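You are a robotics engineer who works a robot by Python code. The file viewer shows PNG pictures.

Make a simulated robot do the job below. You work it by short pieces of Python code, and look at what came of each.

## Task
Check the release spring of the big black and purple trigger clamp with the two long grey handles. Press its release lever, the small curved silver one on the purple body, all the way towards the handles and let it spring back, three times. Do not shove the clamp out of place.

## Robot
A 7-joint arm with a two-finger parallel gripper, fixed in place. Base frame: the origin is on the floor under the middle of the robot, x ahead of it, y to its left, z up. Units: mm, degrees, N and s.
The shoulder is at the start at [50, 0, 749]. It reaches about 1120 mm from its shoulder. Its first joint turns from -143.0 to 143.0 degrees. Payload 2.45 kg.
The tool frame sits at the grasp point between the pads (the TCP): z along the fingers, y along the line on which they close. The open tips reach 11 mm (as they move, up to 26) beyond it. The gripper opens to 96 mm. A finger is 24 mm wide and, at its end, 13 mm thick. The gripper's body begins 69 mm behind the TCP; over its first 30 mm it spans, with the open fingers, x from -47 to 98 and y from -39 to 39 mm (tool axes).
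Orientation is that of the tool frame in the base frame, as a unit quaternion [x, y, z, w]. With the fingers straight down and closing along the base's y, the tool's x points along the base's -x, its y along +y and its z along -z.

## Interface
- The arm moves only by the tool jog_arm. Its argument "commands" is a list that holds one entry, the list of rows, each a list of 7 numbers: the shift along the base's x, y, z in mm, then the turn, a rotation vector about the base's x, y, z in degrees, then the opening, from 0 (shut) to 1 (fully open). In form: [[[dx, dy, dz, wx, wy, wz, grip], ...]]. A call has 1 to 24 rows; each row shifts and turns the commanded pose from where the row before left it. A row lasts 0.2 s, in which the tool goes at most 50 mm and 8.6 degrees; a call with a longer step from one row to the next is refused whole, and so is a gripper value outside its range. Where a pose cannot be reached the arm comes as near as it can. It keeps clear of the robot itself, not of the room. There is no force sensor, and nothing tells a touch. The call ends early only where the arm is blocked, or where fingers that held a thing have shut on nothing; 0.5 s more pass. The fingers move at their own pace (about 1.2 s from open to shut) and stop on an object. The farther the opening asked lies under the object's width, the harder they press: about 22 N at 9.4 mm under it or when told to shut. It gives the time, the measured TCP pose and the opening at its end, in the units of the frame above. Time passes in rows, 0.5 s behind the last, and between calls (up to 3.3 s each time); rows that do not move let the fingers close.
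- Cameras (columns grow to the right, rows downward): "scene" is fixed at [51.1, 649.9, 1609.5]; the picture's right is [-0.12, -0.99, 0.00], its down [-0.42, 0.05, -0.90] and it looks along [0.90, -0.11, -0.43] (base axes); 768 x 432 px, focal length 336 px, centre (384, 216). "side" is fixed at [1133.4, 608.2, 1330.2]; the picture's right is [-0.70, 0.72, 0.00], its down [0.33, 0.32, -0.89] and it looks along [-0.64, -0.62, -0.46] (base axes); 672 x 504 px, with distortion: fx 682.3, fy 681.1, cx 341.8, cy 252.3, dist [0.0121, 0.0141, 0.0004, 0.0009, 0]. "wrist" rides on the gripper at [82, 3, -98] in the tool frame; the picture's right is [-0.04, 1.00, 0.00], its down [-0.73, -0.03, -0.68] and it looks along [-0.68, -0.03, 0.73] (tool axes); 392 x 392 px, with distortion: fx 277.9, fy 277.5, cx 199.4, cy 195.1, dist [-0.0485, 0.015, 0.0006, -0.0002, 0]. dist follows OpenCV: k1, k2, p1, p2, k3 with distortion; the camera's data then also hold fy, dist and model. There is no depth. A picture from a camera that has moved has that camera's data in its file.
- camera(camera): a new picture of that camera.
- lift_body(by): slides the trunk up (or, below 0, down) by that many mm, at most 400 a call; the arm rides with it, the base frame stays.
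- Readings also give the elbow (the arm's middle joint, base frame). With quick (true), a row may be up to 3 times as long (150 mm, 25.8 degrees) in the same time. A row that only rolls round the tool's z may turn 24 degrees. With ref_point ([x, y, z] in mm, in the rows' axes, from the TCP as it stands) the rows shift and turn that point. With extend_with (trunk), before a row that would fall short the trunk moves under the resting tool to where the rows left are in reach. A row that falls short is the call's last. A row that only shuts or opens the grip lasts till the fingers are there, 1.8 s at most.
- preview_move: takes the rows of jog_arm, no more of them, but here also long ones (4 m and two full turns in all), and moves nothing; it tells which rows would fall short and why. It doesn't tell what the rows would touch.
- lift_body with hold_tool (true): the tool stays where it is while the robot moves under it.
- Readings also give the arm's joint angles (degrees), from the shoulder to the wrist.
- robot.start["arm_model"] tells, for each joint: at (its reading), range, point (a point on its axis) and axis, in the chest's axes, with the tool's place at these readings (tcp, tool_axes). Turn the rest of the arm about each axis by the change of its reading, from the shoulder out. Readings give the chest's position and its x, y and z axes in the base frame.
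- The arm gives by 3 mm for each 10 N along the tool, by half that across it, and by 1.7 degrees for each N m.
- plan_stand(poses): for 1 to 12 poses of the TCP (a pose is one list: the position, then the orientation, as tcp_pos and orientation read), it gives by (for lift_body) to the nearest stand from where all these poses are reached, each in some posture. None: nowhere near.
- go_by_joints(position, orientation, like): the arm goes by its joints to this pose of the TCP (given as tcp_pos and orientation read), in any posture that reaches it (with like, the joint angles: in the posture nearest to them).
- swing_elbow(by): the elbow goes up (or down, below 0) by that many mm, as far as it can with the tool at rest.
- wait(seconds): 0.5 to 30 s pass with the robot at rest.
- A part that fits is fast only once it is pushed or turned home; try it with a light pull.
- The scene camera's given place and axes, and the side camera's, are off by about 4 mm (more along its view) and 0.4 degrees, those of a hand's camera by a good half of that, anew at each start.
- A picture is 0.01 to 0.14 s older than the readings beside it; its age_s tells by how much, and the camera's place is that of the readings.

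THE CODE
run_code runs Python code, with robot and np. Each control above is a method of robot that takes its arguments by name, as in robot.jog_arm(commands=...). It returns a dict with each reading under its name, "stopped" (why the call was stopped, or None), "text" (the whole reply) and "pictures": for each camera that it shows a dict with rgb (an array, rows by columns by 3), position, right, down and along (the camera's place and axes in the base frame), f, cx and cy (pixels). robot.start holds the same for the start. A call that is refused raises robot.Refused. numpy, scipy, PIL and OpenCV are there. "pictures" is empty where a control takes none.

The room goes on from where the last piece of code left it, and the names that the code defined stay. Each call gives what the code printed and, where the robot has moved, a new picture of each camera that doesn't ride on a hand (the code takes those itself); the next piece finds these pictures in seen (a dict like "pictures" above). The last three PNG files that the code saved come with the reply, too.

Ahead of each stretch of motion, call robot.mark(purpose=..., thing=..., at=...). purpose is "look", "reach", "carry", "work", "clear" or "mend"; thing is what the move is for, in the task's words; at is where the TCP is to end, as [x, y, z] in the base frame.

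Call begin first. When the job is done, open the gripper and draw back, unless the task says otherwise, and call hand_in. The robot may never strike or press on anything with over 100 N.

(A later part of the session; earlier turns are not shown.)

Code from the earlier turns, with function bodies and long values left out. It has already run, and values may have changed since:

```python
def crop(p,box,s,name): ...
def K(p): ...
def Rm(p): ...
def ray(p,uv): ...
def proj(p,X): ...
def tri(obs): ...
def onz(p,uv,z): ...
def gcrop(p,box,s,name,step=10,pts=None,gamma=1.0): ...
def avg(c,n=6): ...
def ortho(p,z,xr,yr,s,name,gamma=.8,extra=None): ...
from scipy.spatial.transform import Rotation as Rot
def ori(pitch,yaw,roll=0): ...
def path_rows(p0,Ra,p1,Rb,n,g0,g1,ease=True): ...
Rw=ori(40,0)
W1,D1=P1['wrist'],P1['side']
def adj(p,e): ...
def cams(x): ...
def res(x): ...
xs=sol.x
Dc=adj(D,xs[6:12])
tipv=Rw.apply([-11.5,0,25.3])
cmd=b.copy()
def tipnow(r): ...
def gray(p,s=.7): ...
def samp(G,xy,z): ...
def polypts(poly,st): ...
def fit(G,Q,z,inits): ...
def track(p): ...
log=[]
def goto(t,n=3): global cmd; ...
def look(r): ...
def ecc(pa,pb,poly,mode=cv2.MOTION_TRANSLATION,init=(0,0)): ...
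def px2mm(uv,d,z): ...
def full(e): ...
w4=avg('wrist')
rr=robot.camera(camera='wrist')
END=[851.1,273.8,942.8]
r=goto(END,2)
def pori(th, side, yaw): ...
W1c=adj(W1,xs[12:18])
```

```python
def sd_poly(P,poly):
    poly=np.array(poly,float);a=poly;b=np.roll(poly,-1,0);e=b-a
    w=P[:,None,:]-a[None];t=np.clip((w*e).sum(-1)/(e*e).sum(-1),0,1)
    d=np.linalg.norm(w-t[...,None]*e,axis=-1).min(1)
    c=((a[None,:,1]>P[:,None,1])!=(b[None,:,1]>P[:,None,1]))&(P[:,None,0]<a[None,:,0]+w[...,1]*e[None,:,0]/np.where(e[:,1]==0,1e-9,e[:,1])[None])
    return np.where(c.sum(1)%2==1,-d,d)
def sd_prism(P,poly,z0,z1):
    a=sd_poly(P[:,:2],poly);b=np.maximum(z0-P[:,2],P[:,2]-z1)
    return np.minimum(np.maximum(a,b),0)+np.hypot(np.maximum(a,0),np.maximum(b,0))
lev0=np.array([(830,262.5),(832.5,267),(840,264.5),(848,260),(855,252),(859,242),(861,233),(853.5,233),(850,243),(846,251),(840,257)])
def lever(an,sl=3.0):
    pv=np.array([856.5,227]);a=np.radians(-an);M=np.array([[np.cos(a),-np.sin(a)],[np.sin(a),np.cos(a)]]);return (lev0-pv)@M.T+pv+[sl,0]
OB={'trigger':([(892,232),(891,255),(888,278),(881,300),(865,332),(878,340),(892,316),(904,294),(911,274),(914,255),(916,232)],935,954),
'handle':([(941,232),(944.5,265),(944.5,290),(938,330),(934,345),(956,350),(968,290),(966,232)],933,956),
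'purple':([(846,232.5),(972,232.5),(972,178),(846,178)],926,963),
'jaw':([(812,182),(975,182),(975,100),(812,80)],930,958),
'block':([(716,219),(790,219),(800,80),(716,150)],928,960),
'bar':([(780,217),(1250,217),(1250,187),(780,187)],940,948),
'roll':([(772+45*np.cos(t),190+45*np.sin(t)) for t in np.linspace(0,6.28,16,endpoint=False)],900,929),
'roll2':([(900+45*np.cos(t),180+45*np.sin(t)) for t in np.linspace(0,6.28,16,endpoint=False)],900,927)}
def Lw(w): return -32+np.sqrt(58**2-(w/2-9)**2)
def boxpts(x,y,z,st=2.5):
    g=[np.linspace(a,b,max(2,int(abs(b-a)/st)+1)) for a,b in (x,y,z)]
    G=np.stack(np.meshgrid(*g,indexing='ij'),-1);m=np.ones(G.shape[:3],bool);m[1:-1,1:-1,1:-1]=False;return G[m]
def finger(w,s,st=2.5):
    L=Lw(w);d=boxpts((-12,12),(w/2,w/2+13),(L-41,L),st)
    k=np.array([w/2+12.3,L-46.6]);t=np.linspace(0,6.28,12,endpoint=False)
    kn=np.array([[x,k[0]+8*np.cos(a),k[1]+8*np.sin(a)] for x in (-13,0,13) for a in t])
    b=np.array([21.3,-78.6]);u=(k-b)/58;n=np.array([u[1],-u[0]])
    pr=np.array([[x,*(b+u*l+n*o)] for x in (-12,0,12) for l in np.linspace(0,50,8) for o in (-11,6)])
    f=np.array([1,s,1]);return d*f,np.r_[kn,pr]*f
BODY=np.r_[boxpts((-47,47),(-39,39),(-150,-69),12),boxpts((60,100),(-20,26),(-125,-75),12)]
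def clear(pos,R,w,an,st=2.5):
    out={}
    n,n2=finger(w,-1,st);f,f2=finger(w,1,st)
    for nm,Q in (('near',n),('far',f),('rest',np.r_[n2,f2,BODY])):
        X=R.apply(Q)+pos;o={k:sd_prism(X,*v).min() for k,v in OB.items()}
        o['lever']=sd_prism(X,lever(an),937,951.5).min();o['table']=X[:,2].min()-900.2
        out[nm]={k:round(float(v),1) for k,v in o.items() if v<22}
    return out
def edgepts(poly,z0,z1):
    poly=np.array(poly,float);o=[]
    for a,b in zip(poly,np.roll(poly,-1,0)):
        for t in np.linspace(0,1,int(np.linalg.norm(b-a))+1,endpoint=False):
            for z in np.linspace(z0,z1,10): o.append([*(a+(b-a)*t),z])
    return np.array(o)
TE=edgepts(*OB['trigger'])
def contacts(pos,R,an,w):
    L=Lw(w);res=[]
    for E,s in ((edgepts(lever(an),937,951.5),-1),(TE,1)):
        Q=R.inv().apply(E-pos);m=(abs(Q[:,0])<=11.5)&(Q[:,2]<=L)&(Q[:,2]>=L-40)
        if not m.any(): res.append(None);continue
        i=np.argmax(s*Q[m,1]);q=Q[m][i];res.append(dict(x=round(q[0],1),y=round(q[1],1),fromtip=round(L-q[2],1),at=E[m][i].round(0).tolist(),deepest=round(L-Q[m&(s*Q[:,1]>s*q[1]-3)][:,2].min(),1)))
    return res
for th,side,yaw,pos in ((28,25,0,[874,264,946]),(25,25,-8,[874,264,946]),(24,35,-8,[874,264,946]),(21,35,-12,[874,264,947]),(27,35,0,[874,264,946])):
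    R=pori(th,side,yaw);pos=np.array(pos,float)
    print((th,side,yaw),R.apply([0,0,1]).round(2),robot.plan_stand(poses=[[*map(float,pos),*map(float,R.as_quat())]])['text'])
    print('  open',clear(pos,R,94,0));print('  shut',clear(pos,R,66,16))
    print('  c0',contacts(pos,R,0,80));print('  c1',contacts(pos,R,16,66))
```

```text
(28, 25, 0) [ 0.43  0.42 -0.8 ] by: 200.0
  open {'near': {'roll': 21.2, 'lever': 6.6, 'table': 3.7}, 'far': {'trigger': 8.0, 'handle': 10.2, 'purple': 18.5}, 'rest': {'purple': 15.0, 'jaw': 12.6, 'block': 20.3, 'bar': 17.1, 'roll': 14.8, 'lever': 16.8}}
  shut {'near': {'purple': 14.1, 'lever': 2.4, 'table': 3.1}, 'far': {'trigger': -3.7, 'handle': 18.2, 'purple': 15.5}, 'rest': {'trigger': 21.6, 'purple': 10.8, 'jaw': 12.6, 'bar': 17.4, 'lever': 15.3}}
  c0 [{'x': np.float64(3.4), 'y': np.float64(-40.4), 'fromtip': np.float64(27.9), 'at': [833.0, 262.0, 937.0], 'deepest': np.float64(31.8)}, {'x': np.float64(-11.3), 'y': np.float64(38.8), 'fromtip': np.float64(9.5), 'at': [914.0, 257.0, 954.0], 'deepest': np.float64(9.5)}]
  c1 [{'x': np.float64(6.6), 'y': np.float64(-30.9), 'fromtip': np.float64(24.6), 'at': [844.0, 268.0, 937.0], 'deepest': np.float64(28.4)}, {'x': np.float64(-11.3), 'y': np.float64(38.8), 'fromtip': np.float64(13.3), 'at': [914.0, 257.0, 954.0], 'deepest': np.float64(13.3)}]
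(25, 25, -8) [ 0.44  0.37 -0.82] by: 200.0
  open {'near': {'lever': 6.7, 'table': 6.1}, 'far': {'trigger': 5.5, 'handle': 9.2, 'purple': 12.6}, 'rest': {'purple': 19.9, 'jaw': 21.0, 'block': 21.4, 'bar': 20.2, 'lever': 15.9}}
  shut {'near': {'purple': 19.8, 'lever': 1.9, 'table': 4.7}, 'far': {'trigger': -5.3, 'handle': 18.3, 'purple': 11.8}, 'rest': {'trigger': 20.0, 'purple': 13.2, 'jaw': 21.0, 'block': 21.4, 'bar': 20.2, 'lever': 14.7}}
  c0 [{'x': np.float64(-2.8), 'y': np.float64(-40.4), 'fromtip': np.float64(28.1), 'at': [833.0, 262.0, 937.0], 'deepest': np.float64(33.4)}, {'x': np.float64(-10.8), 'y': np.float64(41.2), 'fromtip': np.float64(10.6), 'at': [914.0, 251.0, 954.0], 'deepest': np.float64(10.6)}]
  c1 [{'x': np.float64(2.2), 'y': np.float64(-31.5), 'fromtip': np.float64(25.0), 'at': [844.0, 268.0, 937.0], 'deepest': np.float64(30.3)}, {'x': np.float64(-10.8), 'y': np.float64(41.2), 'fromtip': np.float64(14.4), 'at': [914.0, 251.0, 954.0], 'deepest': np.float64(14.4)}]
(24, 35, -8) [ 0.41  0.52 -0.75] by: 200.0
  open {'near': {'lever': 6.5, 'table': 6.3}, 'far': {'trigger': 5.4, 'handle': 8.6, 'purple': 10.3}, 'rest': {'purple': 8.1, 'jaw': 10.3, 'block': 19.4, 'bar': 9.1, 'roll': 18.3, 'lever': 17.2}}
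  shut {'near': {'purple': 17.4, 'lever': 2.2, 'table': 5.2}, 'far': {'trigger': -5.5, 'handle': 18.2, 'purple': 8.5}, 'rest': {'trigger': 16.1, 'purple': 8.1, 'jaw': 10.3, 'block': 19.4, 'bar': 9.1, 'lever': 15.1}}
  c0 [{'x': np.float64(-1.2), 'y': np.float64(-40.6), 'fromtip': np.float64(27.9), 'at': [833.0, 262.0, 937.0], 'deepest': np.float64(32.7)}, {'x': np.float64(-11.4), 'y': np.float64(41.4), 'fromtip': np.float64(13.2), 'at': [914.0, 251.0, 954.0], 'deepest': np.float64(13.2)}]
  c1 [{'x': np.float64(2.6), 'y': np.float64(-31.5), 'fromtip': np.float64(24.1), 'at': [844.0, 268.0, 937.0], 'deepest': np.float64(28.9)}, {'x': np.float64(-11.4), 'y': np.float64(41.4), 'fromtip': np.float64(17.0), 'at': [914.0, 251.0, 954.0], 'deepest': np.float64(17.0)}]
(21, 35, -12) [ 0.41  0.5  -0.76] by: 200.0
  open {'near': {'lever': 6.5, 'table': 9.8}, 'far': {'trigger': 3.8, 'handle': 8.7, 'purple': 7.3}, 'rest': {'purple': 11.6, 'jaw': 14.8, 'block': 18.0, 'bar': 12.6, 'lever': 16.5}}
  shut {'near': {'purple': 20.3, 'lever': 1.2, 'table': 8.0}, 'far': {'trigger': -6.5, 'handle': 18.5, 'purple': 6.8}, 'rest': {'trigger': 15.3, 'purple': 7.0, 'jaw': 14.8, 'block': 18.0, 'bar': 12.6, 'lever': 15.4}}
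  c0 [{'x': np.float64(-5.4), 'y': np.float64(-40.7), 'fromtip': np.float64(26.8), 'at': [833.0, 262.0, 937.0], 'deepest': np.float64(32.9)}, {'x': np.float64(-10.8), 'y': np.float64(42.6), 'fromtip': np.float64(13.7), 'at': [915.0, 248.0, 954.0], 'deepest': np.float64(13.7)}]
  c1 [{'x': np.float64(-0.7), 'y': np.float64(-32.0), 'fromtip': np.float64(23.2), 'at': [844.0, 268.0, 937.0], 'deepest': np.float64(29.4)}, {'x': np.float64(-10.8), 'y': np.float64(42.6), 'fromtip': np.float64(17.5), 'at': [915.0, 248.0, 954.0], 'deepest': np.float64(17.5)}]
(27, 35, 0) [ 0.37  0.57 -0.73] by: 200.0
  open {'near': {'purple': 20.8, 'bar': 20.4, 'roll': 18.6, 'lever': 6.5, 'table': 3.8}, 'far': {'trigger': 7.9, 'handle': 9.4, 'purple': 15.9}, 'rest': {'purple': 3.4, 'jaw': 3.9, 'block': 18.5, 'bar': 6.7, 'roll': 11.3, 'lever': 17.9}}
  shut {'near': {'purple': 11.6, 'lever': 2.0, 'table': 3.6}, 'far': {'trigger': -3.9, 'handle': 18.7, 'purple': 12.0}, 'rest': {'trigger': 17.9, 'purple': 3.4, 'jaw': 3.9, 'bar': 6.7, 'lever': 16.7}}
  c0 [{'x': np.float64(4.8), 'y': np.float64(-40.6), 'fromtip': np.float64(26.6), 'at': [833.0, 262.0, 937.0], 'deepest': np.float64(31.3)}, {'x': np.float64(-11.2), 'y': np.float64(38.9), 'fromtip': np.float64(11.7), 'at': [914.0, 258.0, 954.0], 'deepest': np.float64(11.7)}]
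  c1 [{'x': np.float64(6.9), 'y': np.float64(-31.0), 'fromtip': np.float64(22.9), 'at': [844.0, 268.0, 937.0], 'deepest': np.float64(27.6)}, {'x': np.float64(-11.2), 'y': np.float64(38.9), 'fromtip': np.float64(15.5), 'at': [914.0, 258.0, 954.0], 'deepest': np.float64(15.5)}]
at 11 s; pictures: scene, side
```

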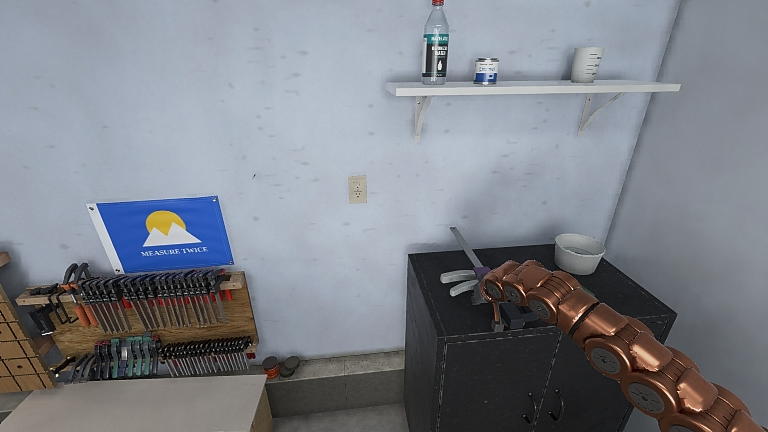

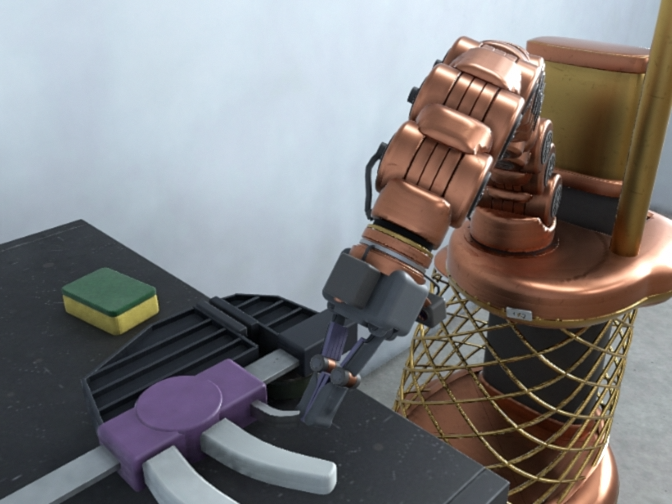

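```python
Rp=pori(23.5,32,-8);A=np.array([874.5,266,949.]);zx,zc,zz=Rp.as_matrix().T
Bp=A+4*zx+3.5*zz+3*zc
print(zx.round(2),zc.round(2),zz.round(2),Bp.round(1))
print(robot.plan_stand(poses=[[*map(float,p),*map(float,Rp.as_quat())] for p in (A,Bp,Bp+[4,1,0],A-50*zz,A-80*zz)])['text'])
print('open',clear(A,Rp,95,0));print('shut',clear(Bp,Rp,72,16));print(contacts(A,Rp,0,82));print(contacts(Bp,Rp,15,73));print(contacts(Bp,Rp,25,66))
for d in (10,20,30,40,50,70): print(d,clear(A-d*zz,Rp,95,0,5))
from scipy.interpolate import PchipInterpolator
def spline_rows(ts,ps,fs,gs,Ra,Rb):
    n=ts[-1];t=np.arange(n+1);Pp=PchipInterpolator(ts,np.array(ps,float))(t);F=PchipInterpolator(ts,fs)(t);G=PchipInterpolator(ts,gs)(t)
    rv=(Rb*Ra.inv()).as_rotvec(degrees=True)
    rows=[[*map(float,Pp[i+1]-Pp[i]),*map(float,rv*(F[i+1]-F[i])),float(np.clip(G[i+1],0,1))] for i in range(n)]
    return rows,[(Pp[i],Rot.from_rotvec(rv*F[i],degrees=True)*Ra,G[i]*96) for i in range(n+1)]
print('turn',np.degrees((Rp*Rw.inv()).magnitude()))
WP=np.array([795,240,1015.])
rowsW,ps=spline_rows([0,3,7,13,20],[cmd,np.array([828,267,945])-tipv,[793,264,995],[793,252,1015],WP],[0,0,.14,.6,1],[0,0,0,.55,1],Rw,Rp)
print(max(np.linalg.norm(q[3:6]) for q in rowsW));print(robot.preview_move(commands=[rowsW])['text'])
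for i,(p,R,w) in enumerate(ps): print(i,p.round(0),round(w),clear(p,R,w,0,6))
```

```text
[-0.09  0.87  0.49] [ 0.91 -0.13  0.4 ] [ 0.41  0.48 -0.78] [878.3 270.8 949.4]
by: 200.0
open {'near': {'lever': 5.6, 'table': 10.0}, 'far': {'trigger': 7.8, 'handle': 8.4, 'purple': 14.1}, 'rest': {'purple': 13.7, 'jaw': 16.4, 'bar': 16.3, 'lever': 16.8}}
shut {'near': {'lever': 0.6, 'table': 8.8}, 'far': {'trigger': 0.9, 'handle': 12.5, 'purple': 17.2}, 'rest': {'purple': 12.5, 'jaw': 21.0, 'bar': 16.7, 'lever': 13.1}}
[{'x': np.float64(-5.1), 'y': np.float64(-42.0), 'fromtip': np.float64(25.7), 'at': [833.0, 262.0, 937.0], 'deepest': np.float64(30.7)}, {'x': np.float64(-10.7), 'y': np.float64(39.3), 'fromtip': np.float64(9.4), 'at': [914.0, 255.0, 954.0], 'deepest': np.float64(9.4)}]
[{'x': np.float64(-5.1), 'y': np.float64(-36.6), 'fromtip': np.float64(25.0), 'at': [843.0, 268.0, 937.0], 'deepest': np.float64(30.1)}, {'x': np.float64(-11.4), 'y': np.float64(35.2), 'fromtip': np.float64(14.0), 'at': [913.0, 259.0, 954.0], 'deepest': np.float64(14.0)}]
[{'x': np.float64(-3.8), 'y': np.float64(-30.2), 'fromtip': np.float64(22.7), 'at': [850.0, 270.0, 937.0], 'deepest': np.float64(27.7)}, {'x': np.float64(-11.4), 'y': np.float64(35.2), 'fromtip': np.float64(15.7), 'at': [913.0, 259.0, 954.0], 'deepest': np.float64(15.7)}]
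10 {'near': {'lever': 5.6, 'table': 17.8}, 'far': {'trigger': 8.5, 'handle': 15.4, 'purple': 14.1}, 'rest': {'jaw': 17.5, 'block': 20.0}}
20 {'near': {'lever': 5.6}, 'far': {'trigger': 14.8, 'purple': 14.1}, 'rest': {'block': 15.4}}
30 {'near': {'block': 17.9, 'lever': 9.3}, 'far': {'purple': 15.8}, 'rest': {'block': 14.7}}
40 {'near': {'block': 16.9, 'lever': 14.0}, 'far': {'purple': 21.6}, 'rest': {'block': 15.3}}
50 {'near': {'block': 16.9, 'lever': 21.4}, 'far': {}, 'rest': {'block': 19.2}}
70 {'near': {'block': 16.9}, 'far': {}, 'rest': {}}
turn 104.82418174327435
9.14943255070364
would fall short: row 12, 13, 14 (row 12: the arm can't take that pose from this posture; short by 3.0 mm and 3.0 degrees; another posture of the arm reaches the last pose; with extend_with the robot looks for a place from which the rows are in reach)
0 [826. 274. 955.] 0 {'near': {'lever': -3.1}, 'far': {'lever': 7.1}, 'rest': {'lever': 20.6}}
1 [816. 271. 955.] 0 {'near': {'lever': -1.8}, 'far': {'lever': 4.4}, 'rest': {'block': 22.0}}
2 [808. 269. 956.] 0 {'near': {'lever': -0.1}, 'far': {'lever': 2.3}, 'rest': {'block': 21.3}}
3 [803. 267. 957.] 0 {'near': {'lever': 5.0}, 'far': {'lever': 6.2}, 'rest': {'block': 21.6}}
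4 [799. 266. 963.] 0 {'near': {'lever': 9.1}, 'far': {'lever': 9.1}, 'rest': {}}
5 [796. 265. 974.] 0 {'near': {'lever': 15.8}, 'far': {'lever': 15.8}, 'rest': {}}
6 [794. 265. 986.] 0 {'near': {}, 'far': {}, 'rest': {}}
7 [793. 264. 995.] 0 {'near': {}, 'far': {}, 'rest': {}}
8 [ 793.  263. 1000.] 3 {'near': {}, 'far': {}, 'rest': {}}
9 [ 793.  261. 1005.] 10 {'near': {}, 'far': {}, 'rest': {}}
10 [ 793.  259. 1009.] 21 {'near': {}, 'far': {}, 'rest': {}}
11 [ 793.  256. 1012.] 33 {'near': {}, 'far': {}, 'rest': {}}
12 [ 793.  254. 1014.] 44 {'near': {'block': 20.5}, 'far': {}, 'rest': {}}
13 [ 793.  252. 1015.] 53 {'near': {'block': 18.1}, 'far': {}, 'rest': {}}
14 [ 793.  250. 1015.] 60 {'near': {'block': 16.6}, 'far': {}, 'rest': {}}
15 [ 793.  248. 1015.] 67 {'near': {'block': 16.4}, 'far': {}, 'rest': {}}
16 [ 793.  247. 1015.] 73 {'near': {'block': 17.4}, 'far': {}, 'rest': {}}
17 [ 794.  245. 1015.] 80 {'near': {'block': 19.3}, 'far': {}, 'rest': {}}
18 [ 794.  243. 1015.] 86 {'near': {}, 'far': {}, 'rest': {}}
19 [ 795.  242. 1015.] 91 {'near': {}, 'far': {}, 'rest': {}}
20 [ 795.  240. 1015.] 96 {'near': {}, 'far': {}, 'rest': {}}
at 11 s; pictures: scene, side
```

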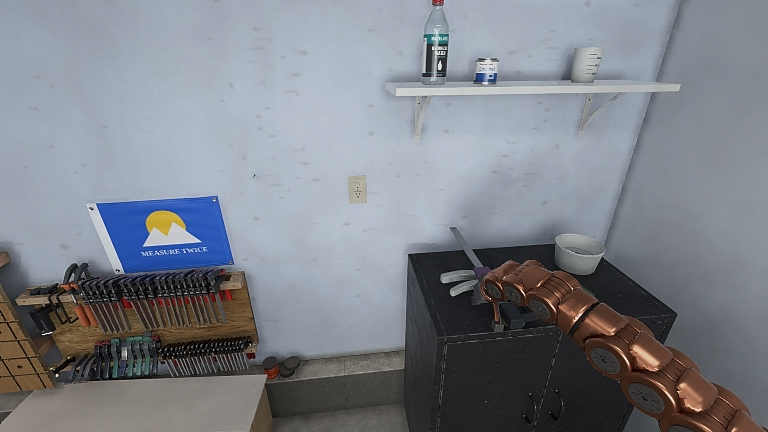

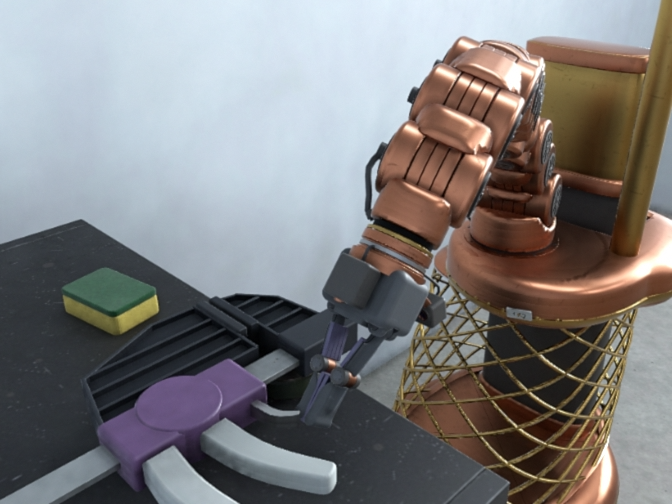

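```python
REST=[827,267,944]
robot.mark(purpose='work',thing='release lever of the trigger clamp (let it spring back)',at=[float(x) for x in np.array(REST)-tipv])
r=goto(REST,4);look(r);full(log[-1])
PRE=A-42*zz
robot.mark(purpose='reach',thing='release lever of the trigger clamp, to pinch it towards the handle',at=[float(x) for x in PRE])
r=robot.lift_body(by=60);print(r['text'])
r=robot.lift_body(by=155,hold_tool=True);print(r['text'])
```

```text
t 12.4 cmd [827, 267, 944] tip [827.  268.1 945.3] [-0.003, 0.939, 0.001, 0.343] 0.0 None
body [ 3.12 -0.04 -0.18] 0.002 | lever [ 3.21  0.32 -0.09] 0.011 tip [833.22 263.34] pivot None
cmd [2. 0. 0.] read [2.  1.1 1.3] finger [ 1.42 -0.81] fixed jaw [ 0.01  0.35 -0.21] body [ 3.12 -0.04 -0.18] lever [ 3.21  0.32 -0.09]
time_s: 13.8
tcp_pos: [802.1, 268.4, 1016.6]
orientation: [-0.002, 0.939, 0.001, 0.343]
opening: 0.0
joint angles: [-16.5, 17.1, -5.7, 8.4, -12.0, 19.6, 30.6]
elbow: [424.6, 177.3, 1225.4]
trunk travel left (down, up): [-469.0, 171.0]
chest position: [1.1, 0.6, 894.0]
chest axes: [[1.0, 0.0001, 0.0], [-0.0001, 1.0, -0.0002], [0.0, 0.0002, 1.0]]
time_s: 16.7
tcp_pos: [801.5, 266.8, 1014.8]
orientation: [-0.002, 0.939, 0.0, 0.343]
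opening: 0.0
joint angles: [-13.9, 18.5, -8.8, 13.7, -17.3, 11.6, 42.7]
elbow: [443.8, 186.6, 1308.6]
trunk travel left (down, up): [-624.0, 16.0]
chest position: [0.1, 0.8, 1048.3]
chest axes: [[1.0, 0.0, -0.0001], [0.0, 1.0, -0.0003], [0.0001, 0.0003, 1.0]]
at 17 s; pictures: scene, side, b.png
```

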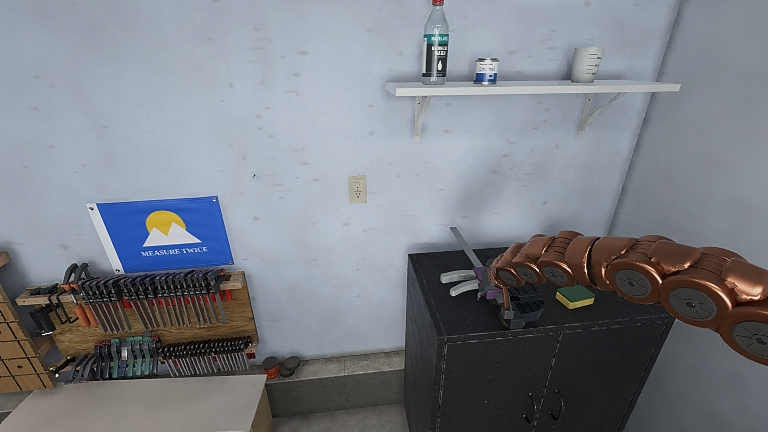

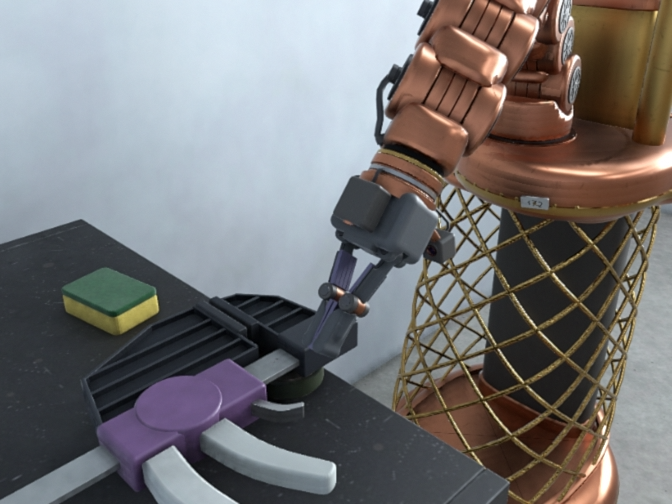

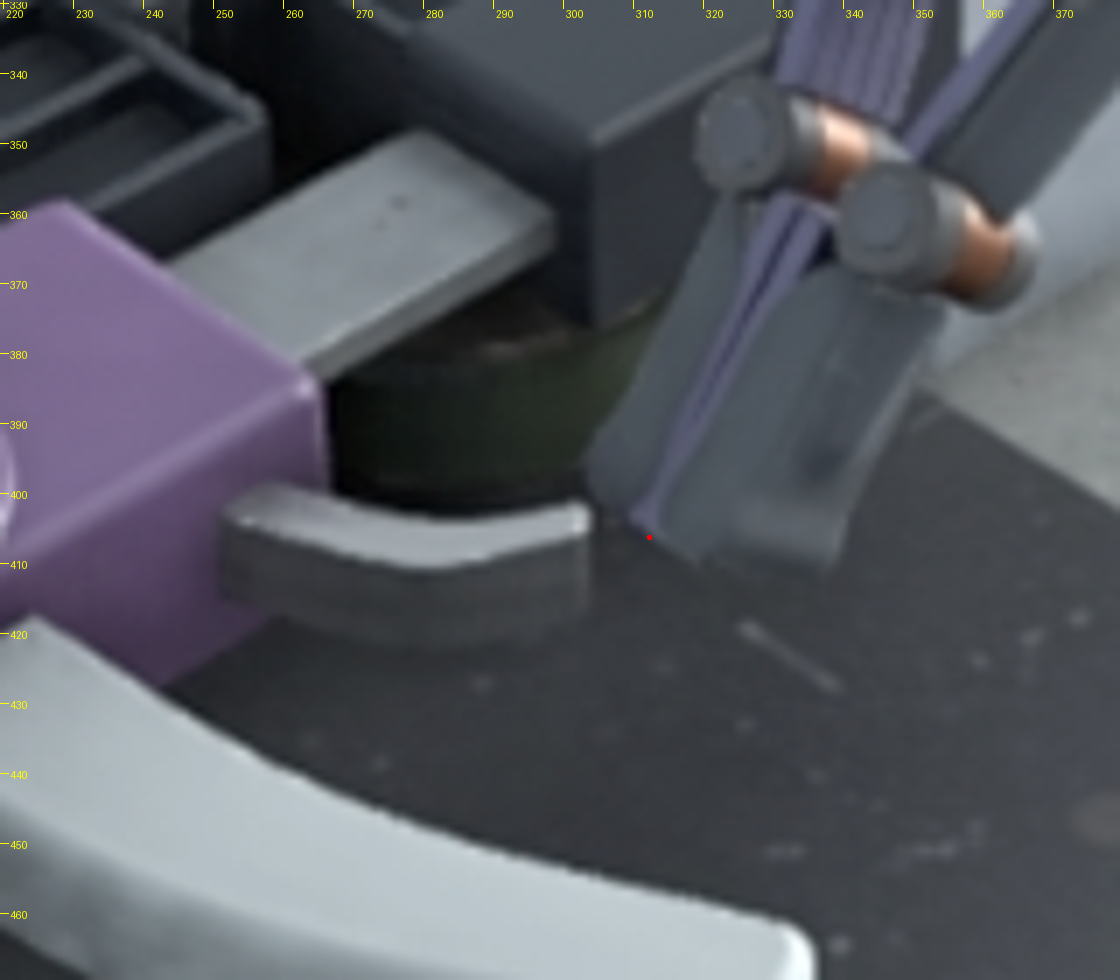

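```python
cmd=cmd+[0,0,60];print(cmd)
PRE=A-36*zz
rowsP,ps=spline_rows([0,3,9,13,16],[cmd,cmd+[6,-2,1],[832,252,1008],A-56*zz,PRE],[0,.19,.66,.95,1],[0,.15,.7,1,1],Rw,Rp)
print(max(np.linalg.norm(q[3:6]) for q in rowsP))
print(robot.preview_move(commands=[rowsP+path_rows(PRE,Rp,A,Rp,3,1,1)+path_rows(A,Rp,Bp+[5,2,0],Rp,3,1,1)])['text'])
for i,(p,R,w) in enumerate(ps): print(i,p.round(0),round(w),clear(p,R,w,0,6))
```

```text
[ 801.92796238  267.         1015.9888669 ]
9.095459728525109
every row is in reach
0 [ 802.  267. 1016.] 0 {'near': {}, 'far': {}, 'rest': {}}
1 [ 804.  267. 1017.] 4 {'near': {}, 'far': {}, 'rest': {}}
2 [ 806.  266. 1017.] 9 {'near': {}, 'far': {}, 'rest': {}}
3 [ 808.  265. 1017.] 14 {'near': {}, 'far': {}, 'rest': {}}
4 [ 811.  264. 1017.] 21 {'near': {}, 'far': {}, 'rest': {}}
5 [ 814.  262. 1016.] 30 {'near': {}, 'far': {}, 'rest': {}}
6 [ 819.  260. 1014.] 39 {'near': {}, 'far': {}, 'rest': {}}
7 [ 823.  257. 1012.] 49 {'near': {}, 'far': {}, 'rest': {}}
8 [ 827.  255. 1010.] 59 {'near': {}, 'far': {}, 'rest': {}}
9 [ 832.  252. 1008.] 67 {'near': {'bar': 21.3}, 'far': {}, 'rest': {}}
10 [ 837.  249. 1005.] 76 {'near': {'block': 18.7, 'bar': 18.6}, 'far': {}, 'rest': {}}
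11 [ 842.  244. 1001.] 86 {'near': {'block': 14.6, 'bar': 17.4}, 'far': {}, 'rest': {}}
12 [847. 241. 997.] 93 {'near': {'block': 12.7, 'bar': 18.2}, 'far': {}, 'rest': {}}
13 [852. 239. 993.] 96 {'near': {'block': 12.8, 'bar': 19.1}, 'far': {}, 'rest': {}}
14 [855. 240. 988.] 96 {'near': {'block': 13.8, 'bar': 20.2}, 'far': {}, 'rest': {'block': 17.9}}
15 [858. 244. 983.] 96 {'near': {'block': 15.2, 'lever': 16.5}, 'far': {}, 'rest': {'block': 14.7}}
16 [860. 249. 977.] 96 {'near': {'block': 16.7, 'lever': 12.6}, 'far': {'purple': 19.5}, 'rest': {'block': 14.7}}
at 17 s; pictures: scene, side
```

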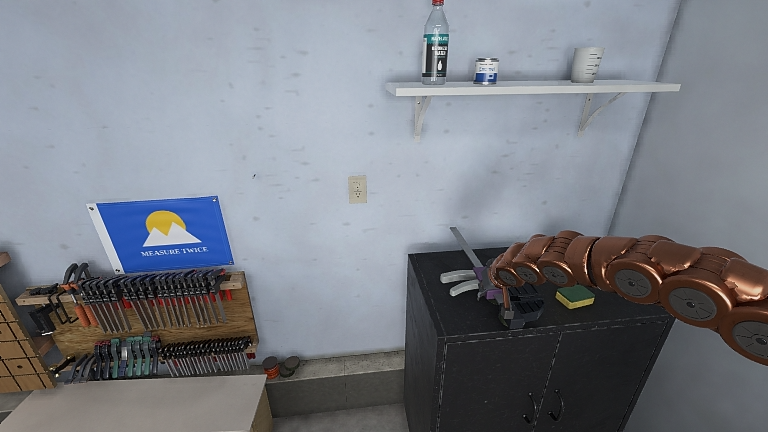

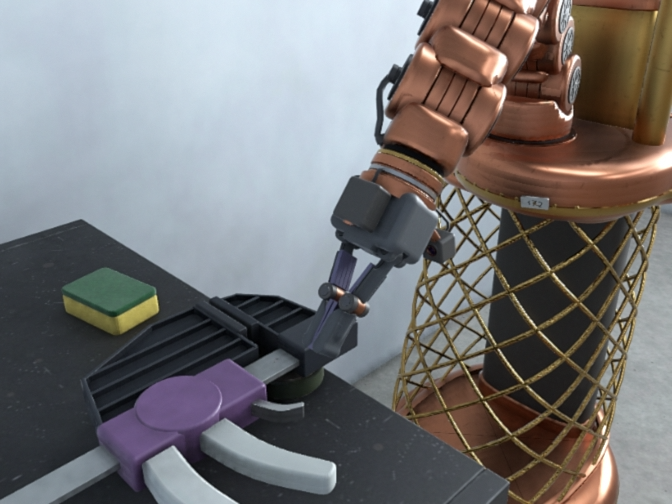

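```python
PRE=A-38*zz+4*zx
rowsP,ps=spline_rows([0,3,9,14,18],[cmd,cmd+[8,-1,1],[834,259,1012],[853,252,998],PRE],[0,.18,.62,.96,1],[0,.15,.65,1,1],Rw,Rp)
print(max(np.linalg.norm(q[3:6]) for q in rowsP))
pv=robot.preview_move(commands=[rowsP])['text'];print(pv)
mn=min(min([99]+[v for d in clear(p,R,w,0,6).values() for v in d.values()]) for p,R,w in ps);print(mn)
if 'every row' in pv and mn>10:
    robot.mark(purpose='reach',thing='release lever of the trigger clamp, to pinch it towards the handle',at=[float(x) for x in PRE])
    r=robot.jog_arm(commands=[rowsP]);cmd=PRE.copy();print(r['text'],PRE,Rp.as_quat())
    d=avg('side');w=avg('wrist');wc=adj(w,xs[12:18])
    mp=np.r_[np.c_[lever(0),np.full(11,951.5)],np.c_[OB['trigger'][0],np.full(11,954)],np.c_[OB['handle'][0],np.full(8,956)]]
    gcrop(w,(0,0,392,392),3,'a.png',step=20,gamma=.8,pts=proj(wc,mp))
    Rn=Rot.from_quat(r['orientation']);tips=np.array(r['tcp_pos'])+Rn.apply([[x,y,11] for x in (-11.5,11.5) for y in (-48,48)])
    gcrop(d,(150,270,380,480),5,'b.png',gamma=.8,pts=proj(Dc,tips))
```

```text
8.860671770299898
every row is in reach
13.6
Traceback (most recent call last):
  File "code27", line 9, in <module>
    r=robot.jog_arm(commands=[rowsP]);cmd=PRE.copy();print(r['text'],PRE,Rp.as_quat())
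Refused: row 11 steps farther than a row can; nothing moved
at 17 s; pictures: scene, side
```

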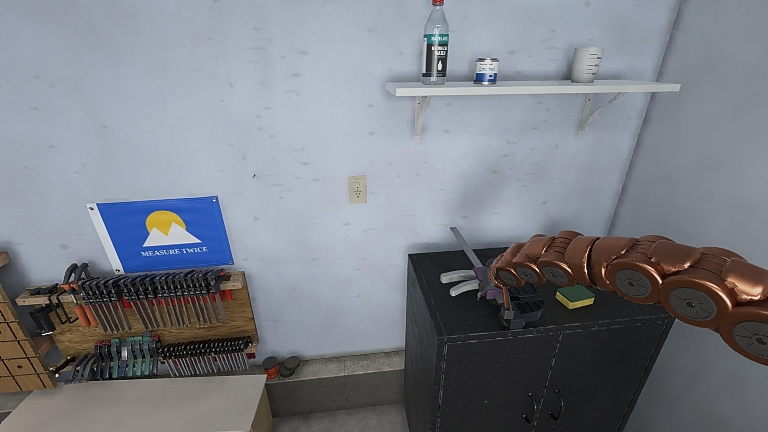

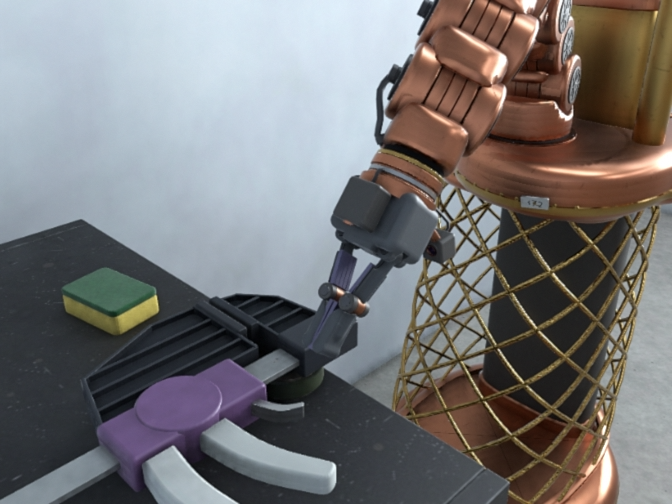

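```python
rowsP,ps=spline_rows([0,3,9,15,19],[cmd,cmd+[8,-1,1],[834,259,1012],[853,252,998],PRE],[0,.18,.62,.96,1],[0,.15,.65,1,1],Rw,Rp)
print(max(np.linalg.norm(q[3:6]) for q in rowsP))
pv=robot.preview_move(commands=[rowsP])['text'];print(pv)
mp=np.r_[np.c_[lever(0),np.full(11,951.5)],np.c_[OB['trigger'][0],np.full(11,954)],np.c_[OB['handle'][0],np.full(8,956)]]
if 'every row' in pv:
    r=robot.jog_arm(commands=[rowsP]);cmd=PRE.copy();print(r['text'],PRE,Rp.as_quat())
    d=avg('side');w=avg('wrist');wc=adj(w,xs[12:18])
    gcrop(w,(0,0,392,392),3,'a.png',step=20,gamma=.8,pts=proj(wc,mp))
    Rn=Rot.from_quat(r['orientation']);tips=np.array(r['tcp_pos'])+Rn.apply([[x,y,11] for x in (-11.5,11.5) for y in (-48,48)])
    gcrop(d,(150,270,380,480),5,'b.png',gamma=.8,pts=proj(Dc,tips))
```

```text
8.105564339615432
every row is in reach
time_s: 20.9
tcp_pos: [858.4, 251.7, 981.7]
orientation: [0.673, 0.661, 0.331, -0.026]
opening: 96.0
joint angles: [-26.1, 25.5, 11.5, 3.8, 25.1, 20.4, 86.3]
elbow: [526.0, 99.3, 1218.9]
joints allow a turn about the tool's z of: [80.0, -280.0]
trunk travel left (down, up): [-624.0, 16.0]
chest position: [0.0, 0.6, 1048.3]
chest axes: [[1.0, 0.0, 0.0], [0.0, 1.0, -0.0001], [0.0, 0.0001, 1.0]] [858.60762575 251.32422774 980.4968911 ] [ 0.67344603  0.65979237  0.3320926  -0.0293084 ]
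at 21 s; pictures: scene, side, a.png, b.png
```

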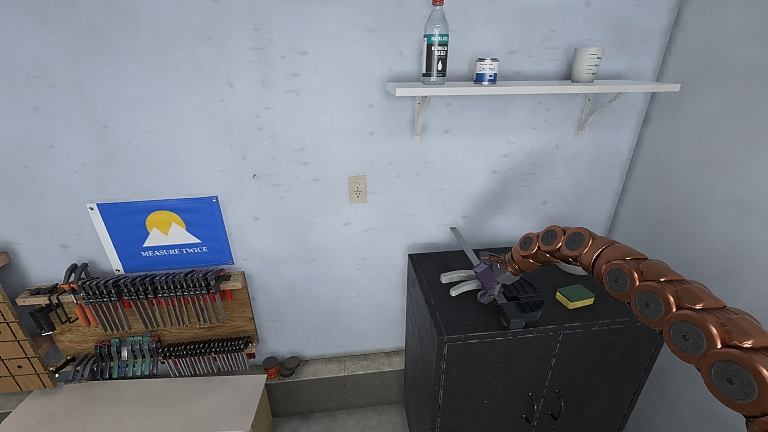

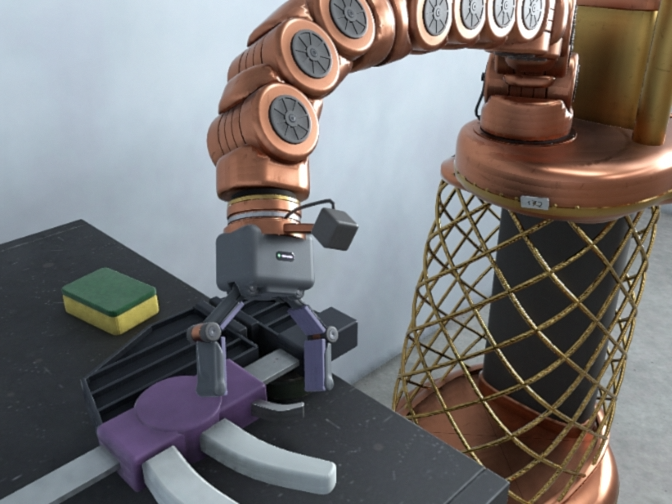

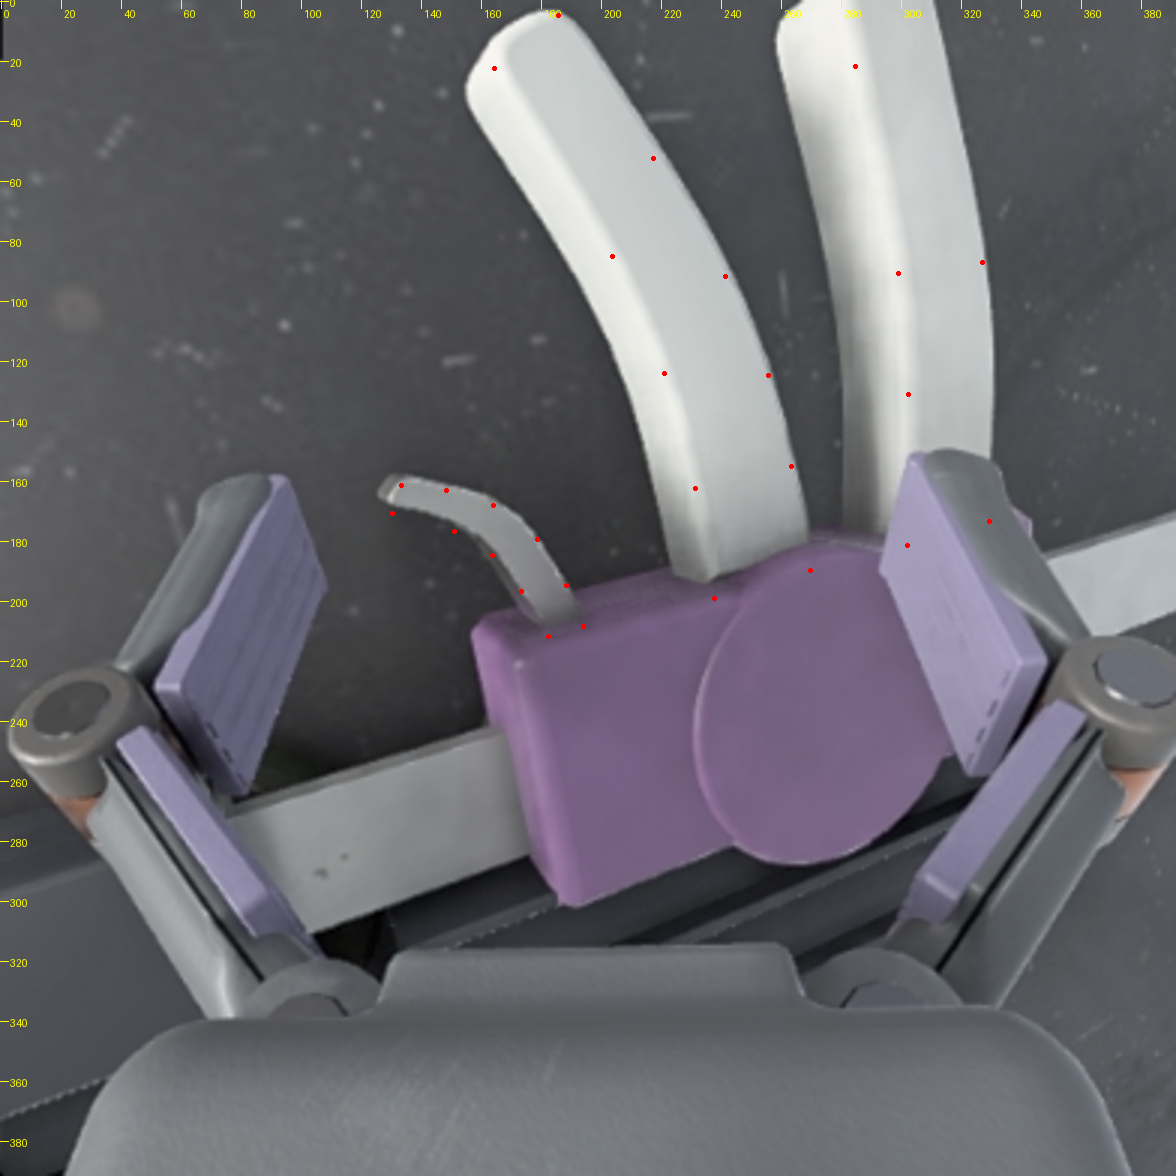

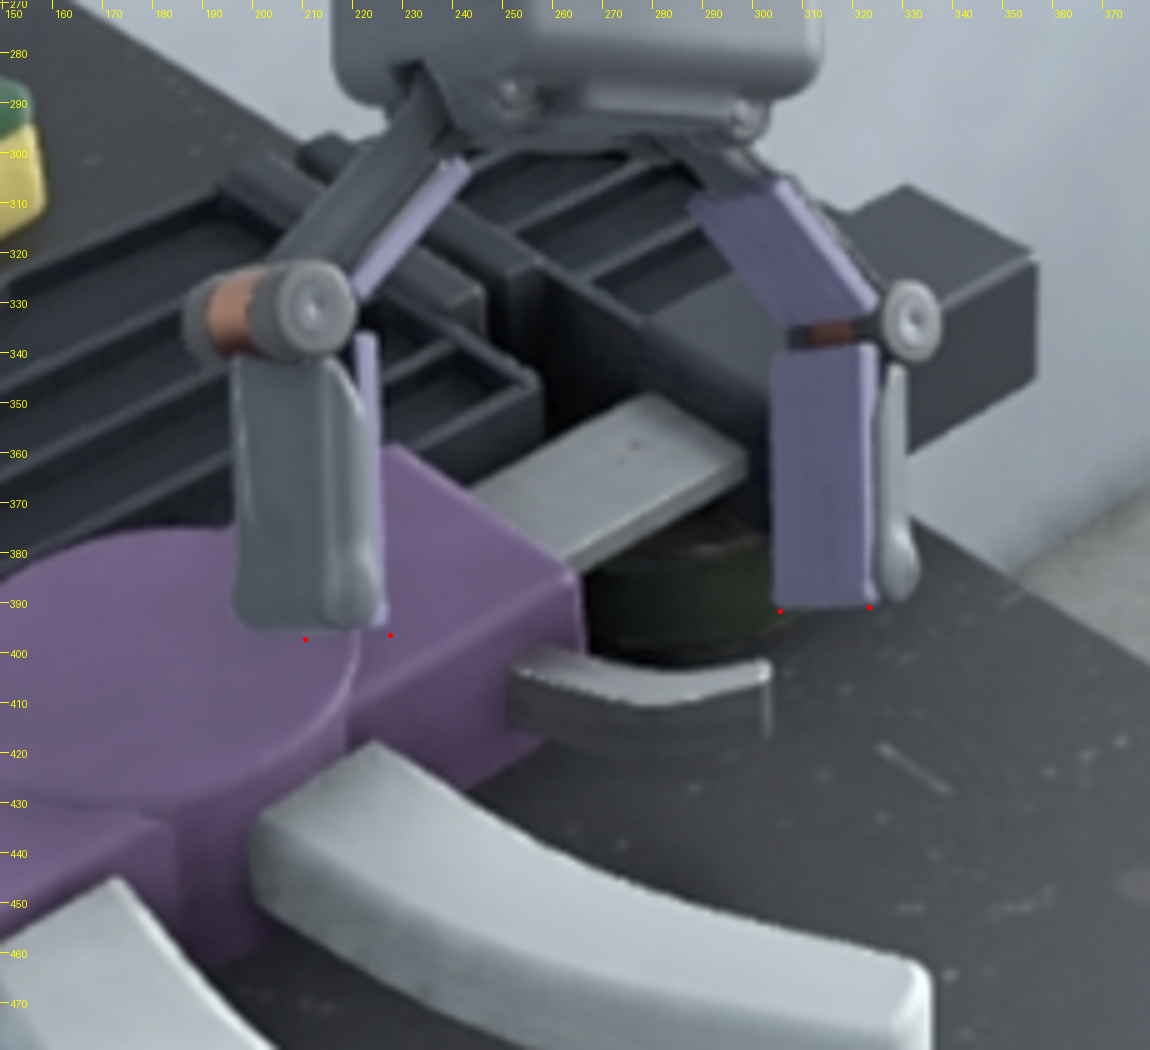

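```python
A=np.array([874.5,266.7,948.3])
def mv(p,n,g0,g1):
    global cmd
    r=robot.jog_arm(commands=[path_rows(cmd,Rp,p,Rp,n,g0,g1)]);cmd=np.array(p,float);print(r['time_s'],r['tcp_pos'],cmd.round(1),r['opening'],r['stopped']);return r
plog=[]
def look2(r):
    d=avg('side');w=avg('wrist');wc=adj(w,xs[12:18]);plog.append((r,d,wc))
    gcrop(w,(0,0,392,392),3,'a.png',step=20,gamma=.8,pts=proj(wc,mp))
    gcrop(d,(150,290,380,500),5,'b.png',gamma=.8)
robot.mark(purpose='reach',thing='release lever of the trigger clamp, to pinch it towards the handle',at=[float(x) for x in A])
r=mv(A,6,1,1);look2(r)
print(clear(np.array(r['tcp_pos']),Rot.from_quat(r['orientation']),96,0));print(contacts(np.array(r['tcp_pos']),Rot.from_quat(r['orientation']),0,82))
```

```text
22.5 [873.5, 267.4, 947.7] [874.5 266.7 948.3] 96.0 None
{'near': {'lever': 7.7, 'table': 8.9}, 'far': {'trigger': 6.9, 'handle': 9.0, 'purple': 14.6}, 'rest': {'purple': 13.4, 'jaw': 17.4, 'block': 21.6, 'bar': 15.2, 'lever': 17.4}}
[{'x': np.float64(-5.8), 'y': np.float64(-40.4), 'fromtip': np.float64(26.9), 'at': [833.0, 262.0, 937.0], 'deepest': np.float64(31.9)}, {'x': np.float64(-11.4), 'y': np.float64(40.9), 'fromtip': np.float64(10.7), 'at': [914.0, 255.0, 954.0], 'deepest': np.float64(10.7)}]
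at 23 s; pictures: scene, side, a.png, b.png
```

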